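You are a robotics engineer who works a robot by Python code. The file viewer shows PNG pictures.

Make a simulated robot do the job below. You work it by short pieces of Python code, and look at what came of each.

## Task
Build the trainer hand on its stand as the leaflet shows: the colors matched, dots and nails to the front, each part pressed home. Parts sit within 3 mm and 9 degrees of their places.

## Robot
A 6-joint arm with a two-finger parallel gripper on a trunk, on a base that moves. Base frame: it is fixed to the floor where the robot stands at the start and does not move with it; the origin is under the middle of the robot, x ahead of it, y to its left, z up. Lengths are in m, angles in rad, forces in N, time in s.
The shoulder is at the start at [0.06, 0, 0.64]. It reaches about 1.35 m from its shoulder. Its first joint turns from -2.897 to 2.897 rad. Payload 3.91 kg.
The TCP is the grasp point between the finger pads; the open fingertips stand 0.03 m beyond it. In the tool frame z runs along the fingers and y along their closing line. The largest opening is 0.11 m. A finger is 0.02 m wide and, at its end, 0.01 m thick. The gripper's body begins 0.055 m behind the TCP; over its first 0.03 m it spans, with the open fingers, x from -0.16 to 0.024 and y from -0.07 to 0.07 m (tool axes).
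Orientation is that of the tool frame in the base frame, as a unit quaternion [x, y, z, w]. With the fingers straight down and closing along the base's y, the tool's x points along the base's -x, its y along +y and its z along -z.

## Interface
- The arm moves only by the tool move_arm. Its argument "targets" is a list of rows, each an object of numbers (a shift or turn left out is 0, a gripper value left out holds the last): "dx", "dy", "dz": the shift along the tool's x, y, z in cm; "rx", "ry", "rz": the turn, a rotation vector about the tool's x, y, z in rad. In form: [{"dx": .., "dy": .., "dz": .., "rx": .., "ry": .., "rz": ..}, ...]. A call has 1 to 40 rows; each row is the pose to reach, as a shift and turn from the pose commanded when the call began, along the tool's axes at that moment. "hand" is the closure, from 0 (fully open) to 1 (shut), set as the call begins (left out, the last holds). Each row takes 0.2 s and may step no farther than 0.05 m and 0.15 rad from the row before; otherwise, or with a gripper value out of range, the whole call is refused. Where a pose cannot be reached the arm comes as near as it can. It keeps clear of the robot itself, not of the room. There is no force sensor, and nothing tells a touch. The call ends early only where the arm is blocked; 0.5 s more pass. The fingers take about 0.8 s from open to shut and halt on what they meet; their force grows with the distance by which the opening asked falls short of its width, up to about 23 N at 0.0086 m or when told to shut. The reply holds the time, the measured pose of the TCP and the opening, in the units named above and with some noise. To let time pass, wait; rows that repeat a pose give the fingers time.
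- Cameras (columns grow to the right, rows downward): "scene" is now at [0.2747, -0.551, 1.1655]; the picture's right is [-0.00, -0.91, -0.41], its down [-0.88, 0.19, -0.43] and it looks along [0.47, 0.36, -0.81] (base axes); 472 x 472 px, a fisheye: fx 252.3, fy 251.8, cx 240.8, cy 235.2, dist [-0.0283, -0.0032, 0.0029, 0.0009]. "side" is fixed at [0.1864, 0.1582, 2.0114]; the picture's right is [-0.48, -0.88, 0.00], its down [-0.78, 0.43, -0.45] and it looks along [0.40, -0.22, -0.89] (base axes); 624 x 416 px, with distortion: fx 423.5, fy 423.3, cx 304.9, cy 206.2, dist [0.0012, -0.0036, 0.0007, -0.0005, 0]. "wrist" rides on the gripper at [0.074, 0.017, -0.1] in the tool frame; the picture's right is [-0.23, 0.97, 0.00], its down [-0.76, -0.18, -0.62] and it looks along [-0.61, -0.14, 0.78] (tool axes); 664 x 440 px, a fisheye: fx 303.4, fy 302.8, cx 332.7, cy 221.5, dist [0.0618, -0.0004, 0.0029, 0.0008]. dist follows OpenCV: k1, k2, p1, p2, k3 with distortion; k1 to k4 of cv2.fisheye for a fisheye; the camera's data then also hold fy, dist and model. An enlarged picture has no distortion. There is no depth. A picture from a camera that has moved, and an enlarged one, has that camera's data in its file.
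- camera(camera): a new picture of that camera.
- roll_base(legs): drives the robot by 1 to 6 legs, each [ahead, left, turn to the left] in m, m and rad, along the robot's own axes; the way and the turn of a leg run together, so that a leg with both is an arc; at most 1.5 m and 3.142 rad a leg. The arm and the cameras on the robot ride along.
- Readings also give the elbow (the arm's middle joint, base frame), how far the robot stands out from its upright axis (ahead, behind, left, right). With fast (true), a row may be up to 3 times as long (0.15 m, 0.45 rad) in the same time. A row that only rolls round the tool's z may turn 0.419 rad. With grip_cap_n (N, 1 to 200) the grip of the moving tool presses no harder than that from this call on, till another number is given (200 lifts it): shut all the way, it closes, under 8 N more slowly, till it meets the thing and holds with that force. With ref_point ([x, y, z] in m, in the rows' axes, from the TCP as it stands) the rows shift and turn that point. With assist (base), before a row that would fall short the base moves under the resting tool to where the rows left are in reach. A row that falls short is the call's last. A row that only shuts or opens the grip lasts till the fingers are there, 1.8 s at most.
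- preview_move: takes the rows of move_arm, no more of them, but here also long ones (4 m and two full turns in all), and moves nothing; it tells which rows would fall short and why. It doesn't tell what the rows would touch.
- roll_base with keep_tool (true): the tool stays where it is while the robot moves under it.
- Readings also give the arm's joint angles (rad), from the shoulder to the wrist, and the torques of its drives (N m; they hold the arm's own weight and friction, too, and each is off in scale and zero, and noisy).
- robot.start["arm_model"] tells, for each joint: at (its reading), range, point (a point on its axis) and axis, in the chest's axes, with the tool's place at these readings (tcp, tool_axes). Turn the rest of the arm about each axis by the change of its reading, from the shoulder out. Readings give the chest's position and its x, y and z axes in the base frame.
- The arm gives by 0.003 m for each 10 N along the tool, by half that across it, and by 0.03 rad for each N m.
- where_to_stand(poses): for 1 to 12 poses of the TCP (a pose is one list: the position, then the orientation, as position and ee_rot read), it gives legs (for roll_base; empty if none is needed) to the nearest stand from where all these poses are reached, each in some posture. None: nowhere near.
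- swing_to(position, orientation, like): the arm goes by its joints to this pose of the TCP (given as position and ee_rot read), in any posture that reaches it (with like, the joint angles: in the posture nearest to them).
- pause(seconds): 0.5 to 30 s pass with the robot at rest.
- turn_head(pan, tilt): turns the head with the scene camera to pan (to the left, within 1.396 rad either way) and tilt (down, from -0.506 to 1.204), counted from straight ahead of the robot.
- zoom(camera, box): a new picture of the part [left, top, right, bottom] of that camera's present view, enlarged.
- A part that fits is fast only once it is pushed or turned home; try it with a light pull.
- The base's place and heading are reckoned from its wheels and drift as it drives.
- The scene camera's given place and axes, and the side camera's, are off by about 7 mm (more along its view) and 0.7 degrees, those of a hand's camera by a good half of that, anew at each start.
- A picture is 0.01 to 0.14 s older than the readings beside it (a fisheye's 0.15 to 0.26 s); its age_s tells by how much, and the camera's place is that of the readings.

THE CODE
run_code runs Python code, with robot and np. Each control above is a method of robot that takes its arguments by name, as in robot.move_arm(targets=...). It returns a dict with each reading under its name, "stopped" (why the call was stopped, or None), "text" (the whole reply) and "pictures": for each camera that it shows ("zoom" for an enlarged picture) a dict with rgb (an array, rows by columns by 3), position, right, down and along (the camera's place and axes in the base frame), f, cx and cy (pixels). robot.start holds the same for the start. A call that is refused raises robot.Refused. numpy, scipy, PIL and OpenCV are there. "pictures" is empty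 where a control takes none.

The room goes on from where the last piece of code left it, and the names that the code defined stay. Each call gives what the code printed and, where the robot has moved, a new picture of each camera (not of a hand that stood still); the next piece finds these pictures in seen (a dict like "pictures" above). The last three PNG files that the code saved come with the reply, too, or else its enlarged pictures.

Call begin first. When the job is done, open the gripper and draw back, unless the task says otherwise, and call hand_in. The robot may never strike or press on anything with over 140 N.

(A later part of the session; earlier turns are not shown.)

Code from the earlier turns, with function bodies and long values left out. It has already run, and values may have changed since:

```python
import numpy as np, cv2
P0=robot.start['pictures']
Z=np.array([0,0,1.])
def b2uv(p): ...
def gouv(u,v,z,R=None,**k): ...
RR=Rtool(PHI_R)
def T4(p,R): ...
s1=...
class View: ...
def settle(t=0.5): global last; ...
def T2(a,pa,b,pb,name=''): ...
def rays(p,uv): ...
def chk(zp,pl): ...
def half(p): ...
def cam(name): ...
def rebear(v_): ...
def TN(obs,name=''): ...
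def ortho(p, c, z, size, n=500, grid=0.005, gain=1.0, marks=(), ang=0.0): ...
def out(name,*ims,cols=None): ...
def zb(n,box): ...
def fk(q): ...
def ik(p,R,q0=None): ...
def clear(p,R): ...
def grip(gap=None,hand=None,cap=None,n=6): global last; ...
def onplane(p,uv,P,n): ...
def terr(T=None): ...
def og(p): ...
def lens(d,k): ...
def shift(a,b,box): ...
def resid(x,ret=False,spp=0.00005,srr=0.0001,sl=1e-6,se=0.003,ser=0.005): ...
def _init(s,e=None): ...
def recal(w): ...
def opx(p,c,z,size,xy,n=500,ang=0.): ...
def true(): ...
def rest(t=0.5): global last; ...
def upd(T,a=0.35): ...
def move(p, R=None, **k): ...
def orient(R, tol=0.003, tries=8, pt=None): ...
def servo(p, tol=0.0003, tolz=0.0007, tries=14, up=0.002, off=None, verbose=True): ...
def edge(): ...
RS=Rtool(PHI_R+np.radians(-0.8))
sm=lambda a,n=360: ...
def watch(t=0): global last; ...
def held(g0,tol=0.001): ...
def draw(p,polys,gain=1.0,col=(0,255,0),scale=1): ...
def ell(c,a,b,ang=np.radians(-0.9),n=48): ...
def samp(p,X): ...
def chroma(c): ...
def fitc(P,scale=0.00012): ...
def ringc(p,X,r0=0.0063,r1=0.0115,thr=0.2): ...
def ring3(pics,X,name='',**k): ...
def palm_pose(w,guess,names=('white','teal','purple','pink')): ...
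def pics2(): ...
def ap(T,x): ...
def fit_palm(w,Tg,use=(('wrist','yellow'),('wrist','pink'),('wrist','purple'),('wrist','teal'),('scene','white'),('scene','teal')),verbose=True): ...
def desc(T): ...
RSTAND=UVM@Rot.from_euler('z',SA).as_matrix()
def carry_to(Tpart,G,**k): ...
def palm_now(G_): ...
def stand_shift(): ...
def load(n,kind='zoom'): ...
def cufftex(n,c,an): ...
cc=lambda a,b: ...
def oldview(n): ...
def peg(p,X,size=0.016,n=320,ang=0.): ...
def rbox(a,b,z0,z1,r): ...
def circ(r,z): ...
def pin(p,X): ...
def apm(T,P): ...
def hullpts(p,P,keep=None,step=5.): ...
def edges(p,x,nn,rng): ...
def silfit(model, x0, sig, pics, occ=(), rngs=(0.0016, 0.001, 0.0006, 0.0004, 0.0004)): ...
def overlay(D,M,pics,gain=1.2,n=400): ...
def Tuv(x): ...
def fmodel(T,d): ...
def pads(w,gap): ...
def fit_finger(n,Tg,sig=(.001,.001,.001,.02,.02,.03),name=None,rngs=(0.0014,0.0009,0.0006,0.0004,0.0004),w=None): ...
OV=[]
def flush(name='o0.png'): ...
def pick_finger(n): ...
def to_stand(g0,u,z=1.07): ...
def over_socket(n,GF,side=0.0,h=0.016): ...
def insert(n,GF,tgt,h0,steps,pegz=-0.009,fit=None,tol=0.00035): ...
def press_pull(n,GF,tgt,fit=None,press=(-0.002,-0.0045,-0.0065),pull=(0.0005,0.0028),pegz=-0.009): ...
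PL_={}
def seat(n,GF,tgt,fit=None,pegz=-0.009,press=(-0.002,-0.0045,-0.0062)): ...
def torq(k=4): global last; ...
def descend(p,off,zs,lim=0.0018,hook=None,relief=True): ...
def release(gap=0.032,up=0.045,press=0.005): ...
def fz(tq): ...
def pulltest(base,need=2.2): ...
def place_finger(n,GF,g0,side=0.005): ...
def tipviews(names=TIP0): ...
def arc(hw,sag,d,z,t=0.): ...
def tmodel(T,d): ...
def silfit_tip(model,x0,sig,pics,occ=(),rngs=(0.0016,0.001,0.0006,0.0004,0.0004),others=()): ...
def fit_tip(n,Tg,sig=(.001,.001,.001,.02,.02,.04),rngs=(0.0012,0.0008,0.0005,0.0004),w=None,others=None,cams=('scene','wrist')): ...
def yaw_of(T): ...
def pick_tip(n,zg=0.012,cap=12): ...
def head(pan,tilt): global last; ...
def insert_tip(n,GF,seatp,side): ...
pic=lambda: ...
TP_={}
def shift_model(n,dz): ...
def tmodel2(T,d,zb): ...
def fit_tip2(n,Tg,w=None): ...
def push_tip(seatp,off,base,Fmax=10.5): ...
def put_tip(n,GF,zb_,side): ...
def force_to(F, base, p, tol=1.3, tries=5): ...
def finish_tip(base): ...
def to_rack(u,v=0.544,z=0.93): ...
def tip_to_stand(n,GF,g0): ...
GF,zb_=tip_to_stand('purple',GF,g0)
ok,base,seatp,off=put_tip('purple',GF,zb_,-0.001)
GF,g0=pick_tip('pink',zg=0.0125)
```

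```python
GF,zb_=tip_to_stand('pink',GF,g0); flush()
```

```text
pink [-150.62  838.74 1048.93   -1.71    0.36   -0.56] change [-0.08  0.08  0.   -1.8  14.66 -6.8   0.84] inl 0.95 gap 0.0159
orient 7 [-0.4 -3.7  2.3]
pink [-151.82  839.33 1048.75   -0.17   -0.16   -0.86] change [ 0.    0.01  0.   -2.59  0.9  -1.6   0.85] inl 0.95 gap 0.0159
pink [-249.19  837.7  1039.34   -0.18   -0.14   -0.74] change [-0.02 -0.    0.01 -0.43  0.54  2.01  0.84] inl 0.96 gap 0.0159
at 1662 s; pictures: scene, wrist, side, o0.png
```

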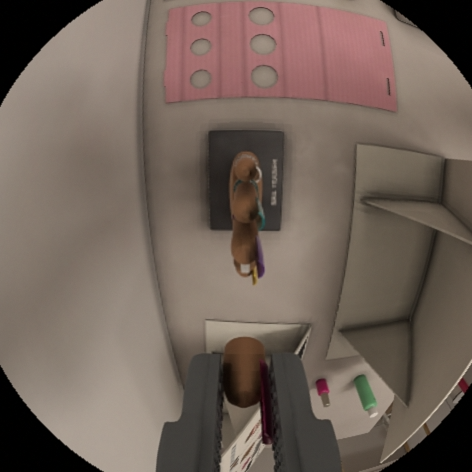

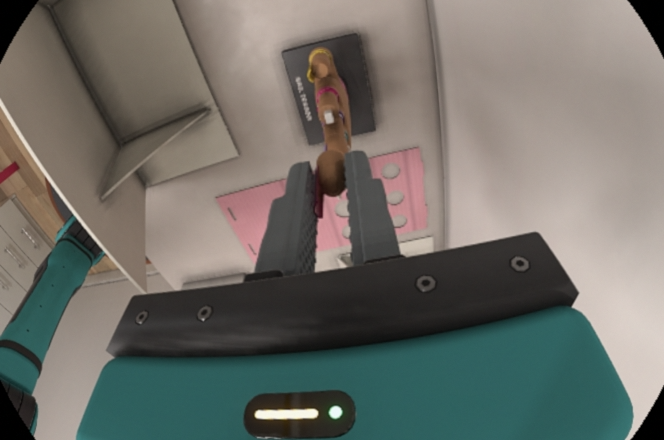

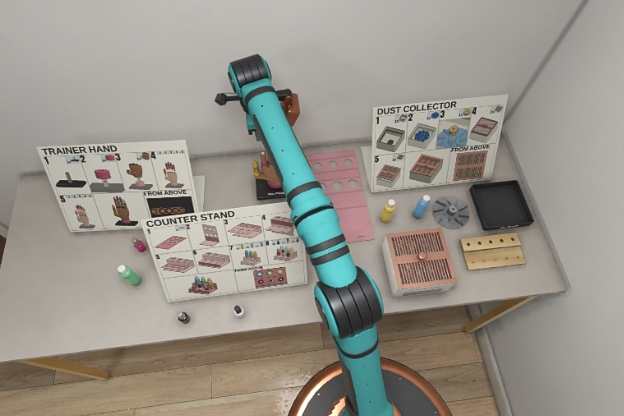

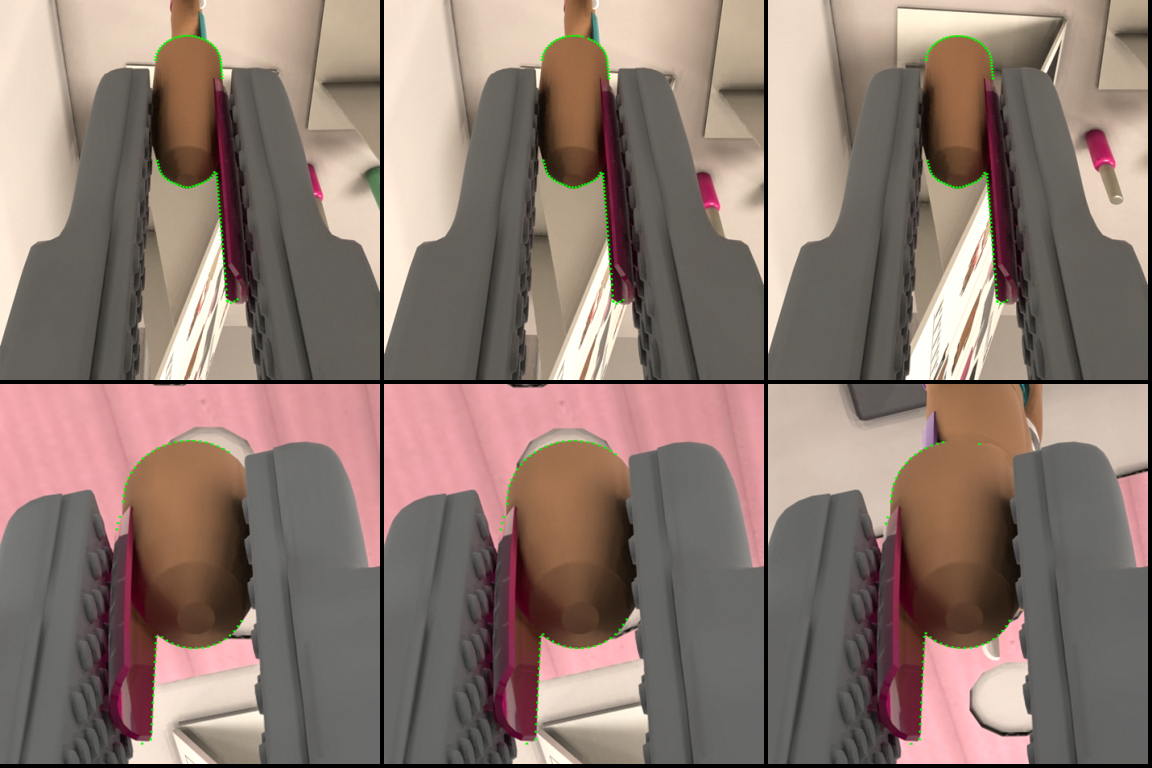

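```python
ok,base,seatp,off=put_tip('pink',GF,zb_,-0.002); print(ok)
flush()
```

```text
servo 1 err uvz [-0.58  0.28 -0.6 ]
servo 1 err uvz [-0.18 -0.21  0.6 ]
base 0.8676139451820881
aim 8.0 at [-0.18 -0.42  8.31] lag 0.30 gap 0.0159 Fz 1.2 side N [ 0.4 -3.2]
aim 6.0 at [-0.12 -0.52  8.03] lag 2.03 gap 0.0159 Fz 3.5 side N [ 0.2 -3.7]
aim 4.0 at [ 0.1  -0.16  5.82] lag 1.83 gap 0.0159 Fz 5.3 side N [ 2.8 -1.4]
aim 2.0 at [-0.07 -0.14  4.83] lag 2.83 gap 0.0159 Fz 7.3 side N [ 0.6 -0.7]
aim 0.0 at [-0.13  0.11  4.28] lag 4.29 gap 0.0159 Fz 8.2 side N [-0.5  2. ]
aim -2.0 at [-0.18  0.2   2.16] lag 4.16 gap 0.0159 Fz 6.5 side N [-0.5  2.9]
aim -4.0 at [ 0.06  0.17 -0.03] lag 3.97 gap 0.0159 Fz 7.5 side N [1.5 3. ]
aim -5.3 at [ 0.06  0.19 -0.18] lag 5.11 gap 0.0159 Fz 11.0 side N [2.1 2.6]
aim -6.6 at [-0.06  0.05 -1.48] lag 5.12 gap 0.0161 Fz 13.6 side N [ 0.2 -1.2]
stopped at -1.47 mm with 12.1 N
True
Traceback (most recent call last):
  File "code100", line 2, in <module>
    flush()
    ~~~~~^^
  File "code64", line 18, in flush
    out(name,*OV[-8:][0::2],*OV[-8:][1::2],cols=len(OV[-8:])//2); OV.clear()
    ~~~^^^^^^^^^^^^^^^^^^^^^^^^^^^^^^^^^^^^^^^^^^^^^^^^^^^^^^^^^
  File "code20", line 17, in out
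    h=max(i.shape[0] for i in ims); ims=[np.pad(i,((0,h-i.shape[0]),(0,4),(0,0))) for i in ims]
ValueError: max() iterable argument is empty
at 1704 s; pictures: scene, wrist, side, o1.png, o2.png
```

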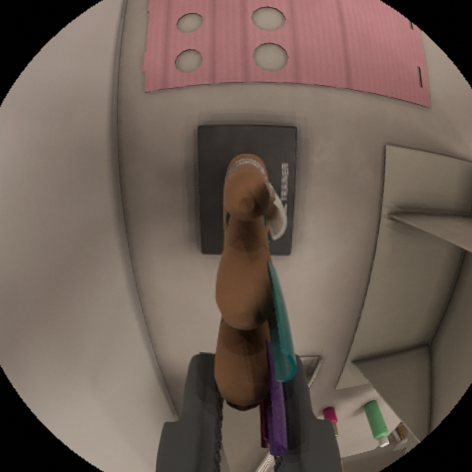

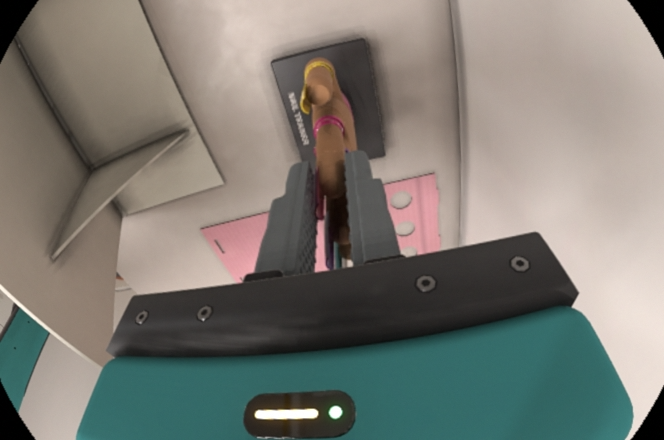

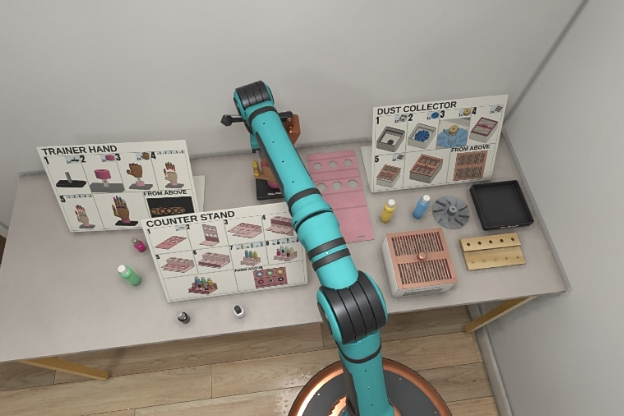

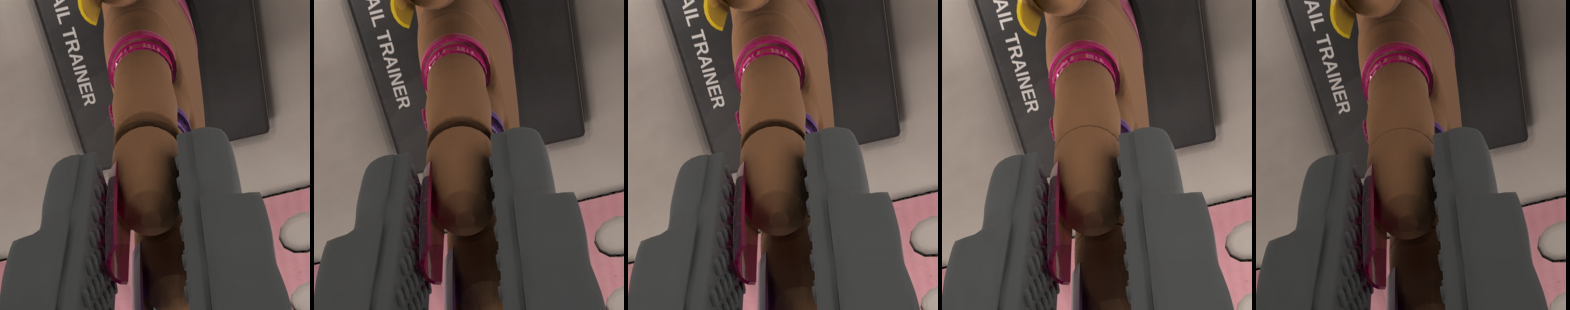

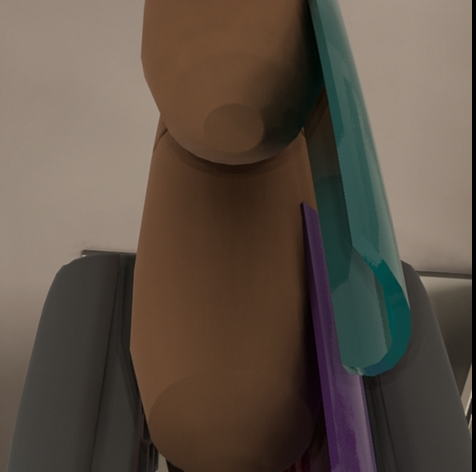

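```python
r_=finish_tip(base); print(r_)
assert r_
TP_['pink'],_=fit_tip('pink',T4(seatp-Z*0.0009,RSTAND),sig=(.0005,.0005,.0005,.01,.01,.04))
print(TP_['pink'], seatp)
if len(OV): flush()
```

```text
force 12.4 N, height 0.01 mm
aim -1.4 at [ 0.07 -0.17 -0.  ] lag 1.40 gap 0.0161 Fz 4.6 side N [ 0.4 -2.9]
   force 3.1 N, height 0.01 mm
aim 1.2 at [0.09 0.22 0.16] lag -1.06 gap 0.0161 Fz -3.7 side N [-0.   0.1]
aim 0.6 at [ 0.13 -0.08  0.19] lag -0.42 gap 0.0161 Fz -1.3 side N [-0.1 -2.2]
   force -2.3 N, height 0.19 mm
aim -3.9 at [-0.01  0.05  0.13] lag 4.03 gap 0.0161 Fz 8.1 side N [-0.9 -0.1]
aim -5.1 at [ 0.02  0.42 -0.06] lag 5.01 gap 0.0161 Fz 12.5 side N [-0.6  2. ]
   force 11.8 N, height -0.05 mm
aim -2.1 at [-0.07  0.38 -0.06] lag 2.02 gap 0.0161 Fz 4.3 side N [-0.5  1.2]
   force 3.6 N, height -0.06 mm
fast: True
t=1732.0 uvz [-0.2495  0.836   0.9983] err(mm uvz) [-2.6006 -0.1427  2.2508] rot err [-0.0047  0.0023 -0.0052] gap 0.0279 stopped None
True
pink [-248.5   837.72  957.94   -0.56   -0.23   -1.01] change [ 0.1  0.1  0.2 -9.7 -4.1 -2. ] inl 0.72 gap 0.0279
[[-0.3853  0.9227  0.0106  0.8703]
 [-0.9228 -0.3853  0.     -0.0781]
 [ 0.0041 -0.0097  0.9999  0.9579]
 [ 0.      0.      0.      1.    ]] [ 0.8705 -0.078   0.9587]
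at 1735 s; pictures: scene, wrist, side, o0.png
```

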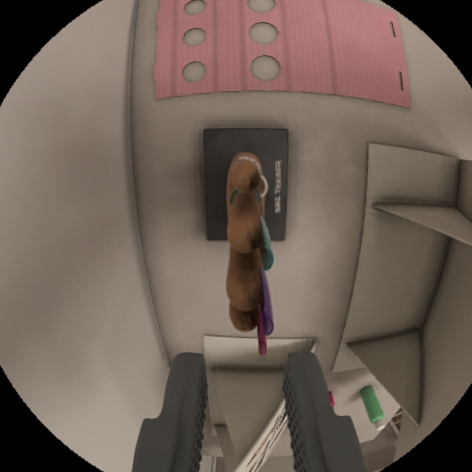

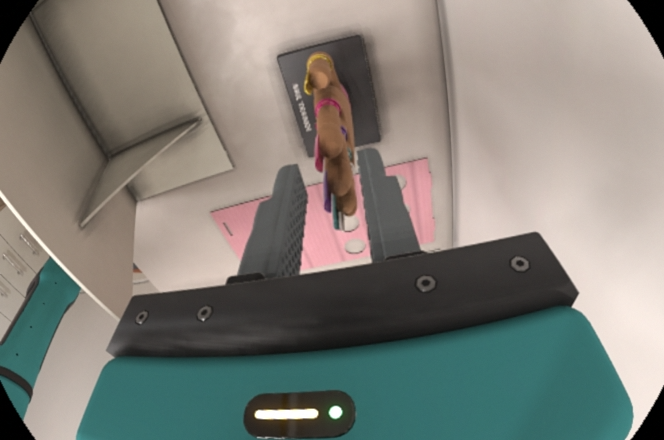

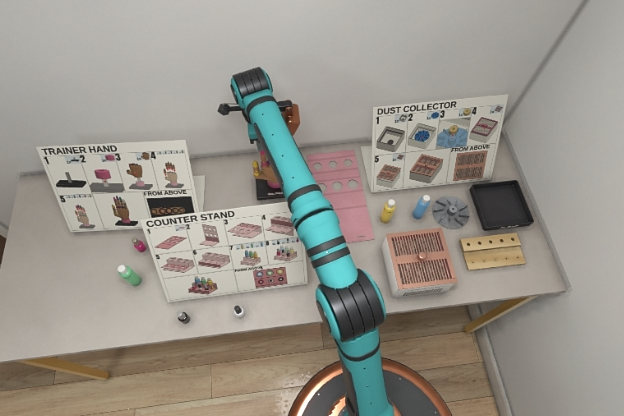

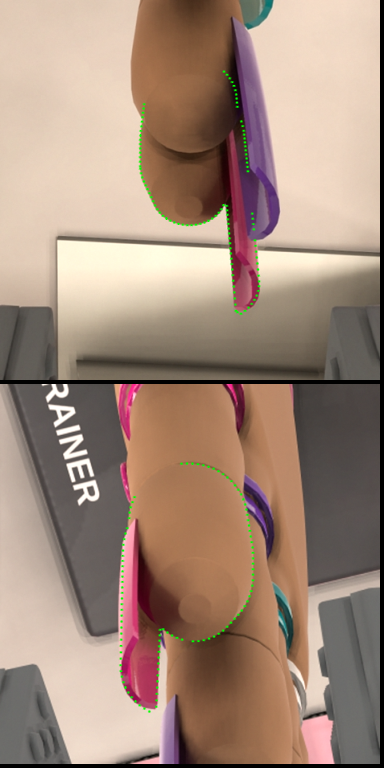

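```python
import inspect
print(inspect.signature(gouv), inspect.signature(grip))
gouv(-0.2495,0.836,1.12,RS)
grip(hand=0)
gouv(-0.06,0.78,1.13,RR)
for k,v in TP_.items(): print(k,np.round(b2uv(v[:3,3])*1000,1))
for k,v in PL_.items(): print(k,np.round(b2uv(v[:3,3])*1000,1))
```

```text
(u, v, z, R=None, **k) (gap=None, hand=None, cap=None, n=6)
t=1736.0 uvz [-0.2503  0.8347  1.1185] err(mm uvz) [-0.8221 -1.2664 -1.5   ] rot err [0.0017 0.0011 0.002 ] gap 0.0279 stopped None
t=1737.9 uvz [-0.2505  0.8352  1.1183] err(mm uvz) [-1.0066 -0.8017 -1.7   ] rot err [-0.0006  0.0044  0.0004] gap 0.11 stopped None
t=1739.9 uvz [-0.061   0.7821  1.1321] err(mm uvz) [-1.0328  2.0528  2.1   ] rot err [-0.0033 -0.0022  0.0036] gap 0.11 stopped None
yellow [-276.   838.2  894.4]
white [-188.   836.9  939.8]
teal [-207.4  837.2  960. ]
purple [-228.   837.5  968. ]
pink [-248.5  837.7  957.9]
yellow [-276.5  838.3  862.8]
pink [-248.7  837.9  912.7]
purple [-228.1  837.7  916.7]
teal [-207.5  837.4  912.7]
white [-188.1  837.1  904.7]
at 1740 s; pictures: scene, wrist, side
```

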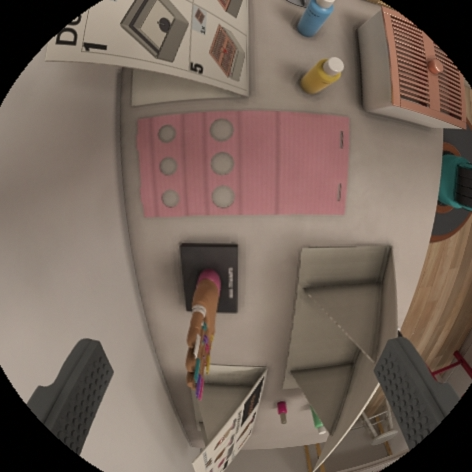

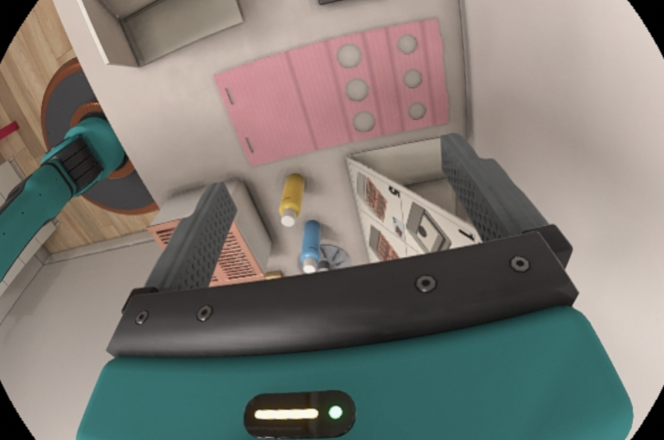

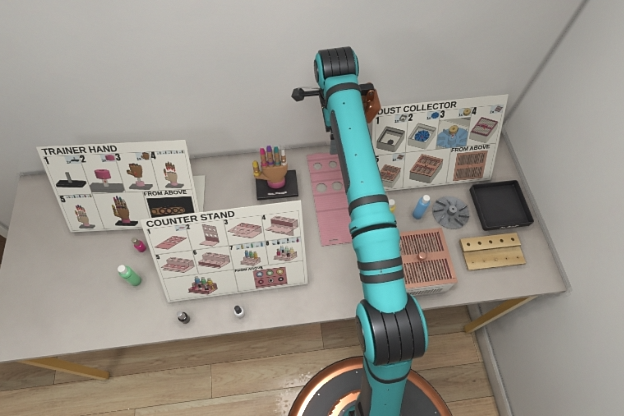

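```python
a=zb('side',[240,135,315,210])
b=zb('side',[35,135,200,240])
c=zb('scene',[150,240,290,420])
print(a.shape,b.shape,c.shape)
out('o0',a,c,cols=2)
out('o1',b)
s0=P0['side']['rgb']; s1=robot.camera(camera='side')['pictures']['side']['rgb']
out('o2',s0,s1,cols=2)
```

```text
(414, 624, 3) (414, 624, 3) (472, 472, 3)
Traceback (most recent call last):
  File "code103", line 5, in <module>
    out('o0',a,c,cols=2)
    ~~~^^^^^^^^^^^^^^^^^
  File "code20", line 22, in out
    Image.fromarray(im).save(name)
    ~~~~~~~~~~~~~~~~~~~~~~~~^^^^^^
ValueError: unknown file extension:
at 1740 s; pictures: 4018_zoom.png, 4019_zoom.png, 4020_zoom.png
```

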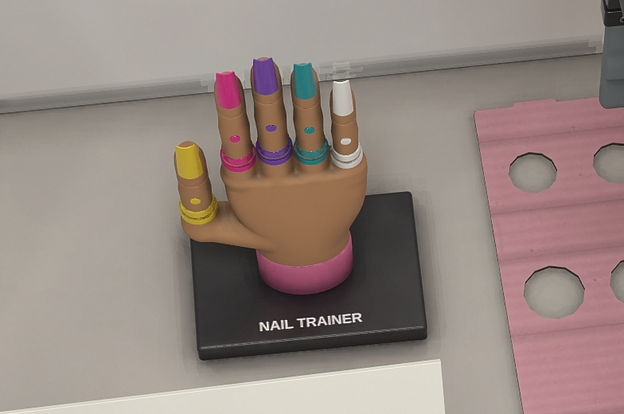

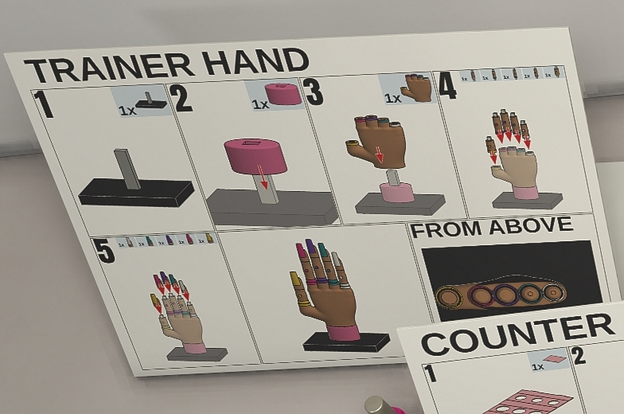

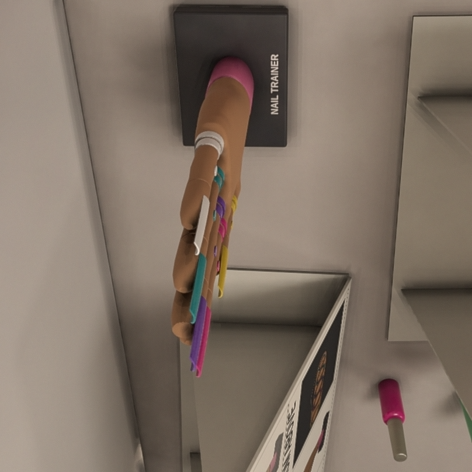

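```python
gouv(0.02,0.66,1.17,RR)
a=zb('side',[246,140,296,185])
b=zb('side',[100,190,145,232])
out('o0.png',a,b,cols=2)
s0=P0['side']['rgb']; s1=robot.camera(camera='side')['pictures']['side']['rgb']
out('o1.png',s0,s1,cols=2)
import cv2
d=np.abs(cv2.GaussianBlur(s0,(0,0),1).astype(float)-cv2.GaussianBlur(s1,(0,0),1).astype(float)*s0.mean()/s1.mean())
out('o2.png',cv2.resize(np.clip(d*4,0,255).astype(np.uint8),None,fx=2,fy=2))
```

```text
t=1741.5 uvz [0.0165 0.6616 1.1715] err(mm uvz) [-3.5444  1.647   1.5   ] rot err [-0.0033 -0.0022  0.0036] gap 0.11 stopped None
at 1742 s; pictures: scene, wrist, side, o0.png, o1.png, o2.png
```

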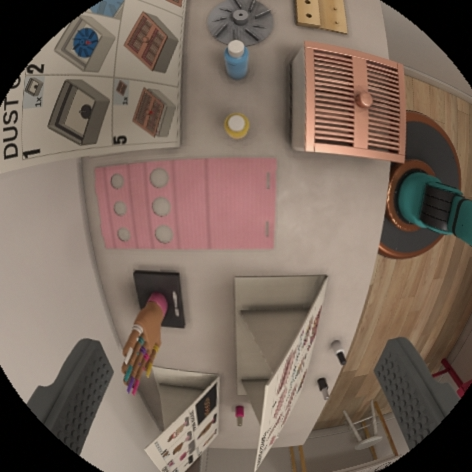

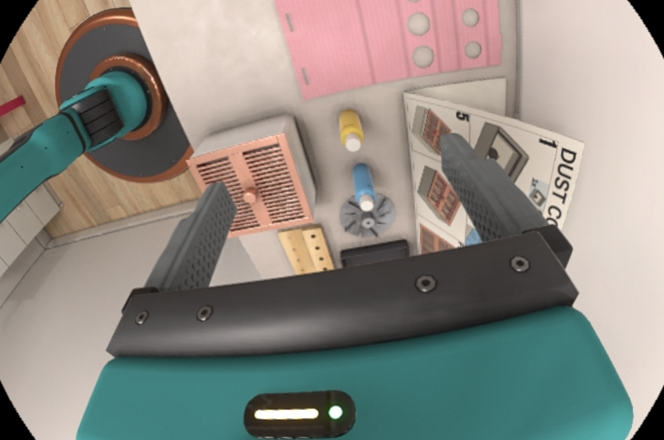

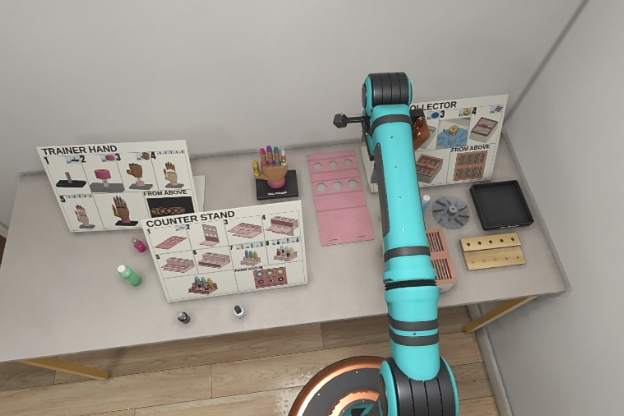

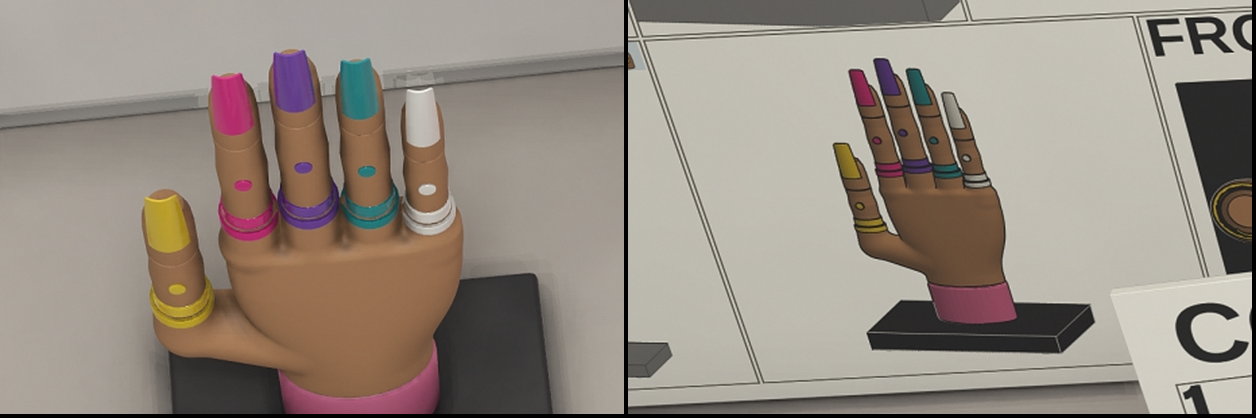

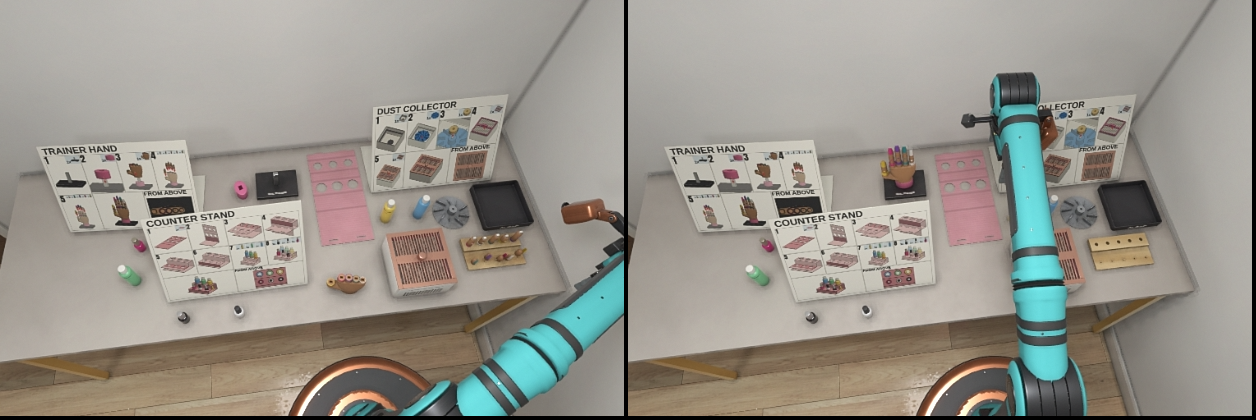

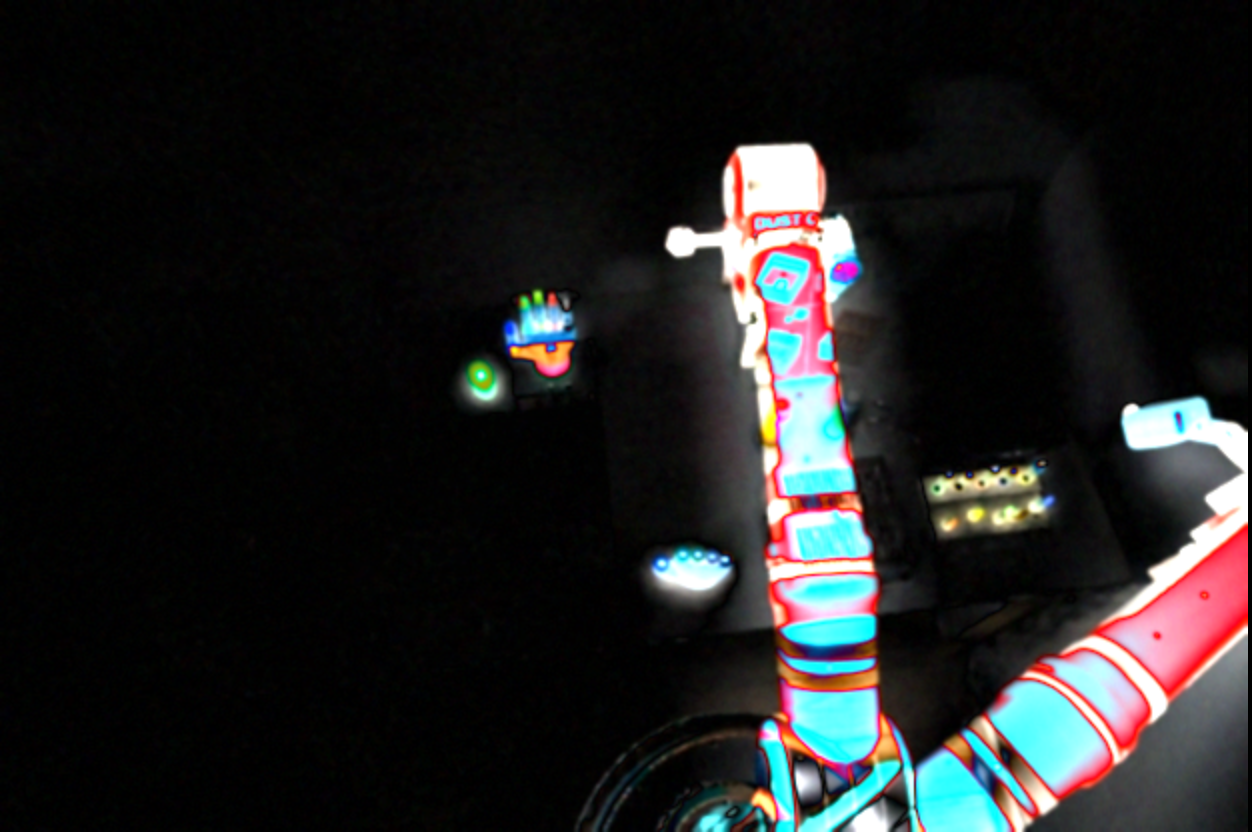

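Request:
hand_in()

```text
Handed in.
```

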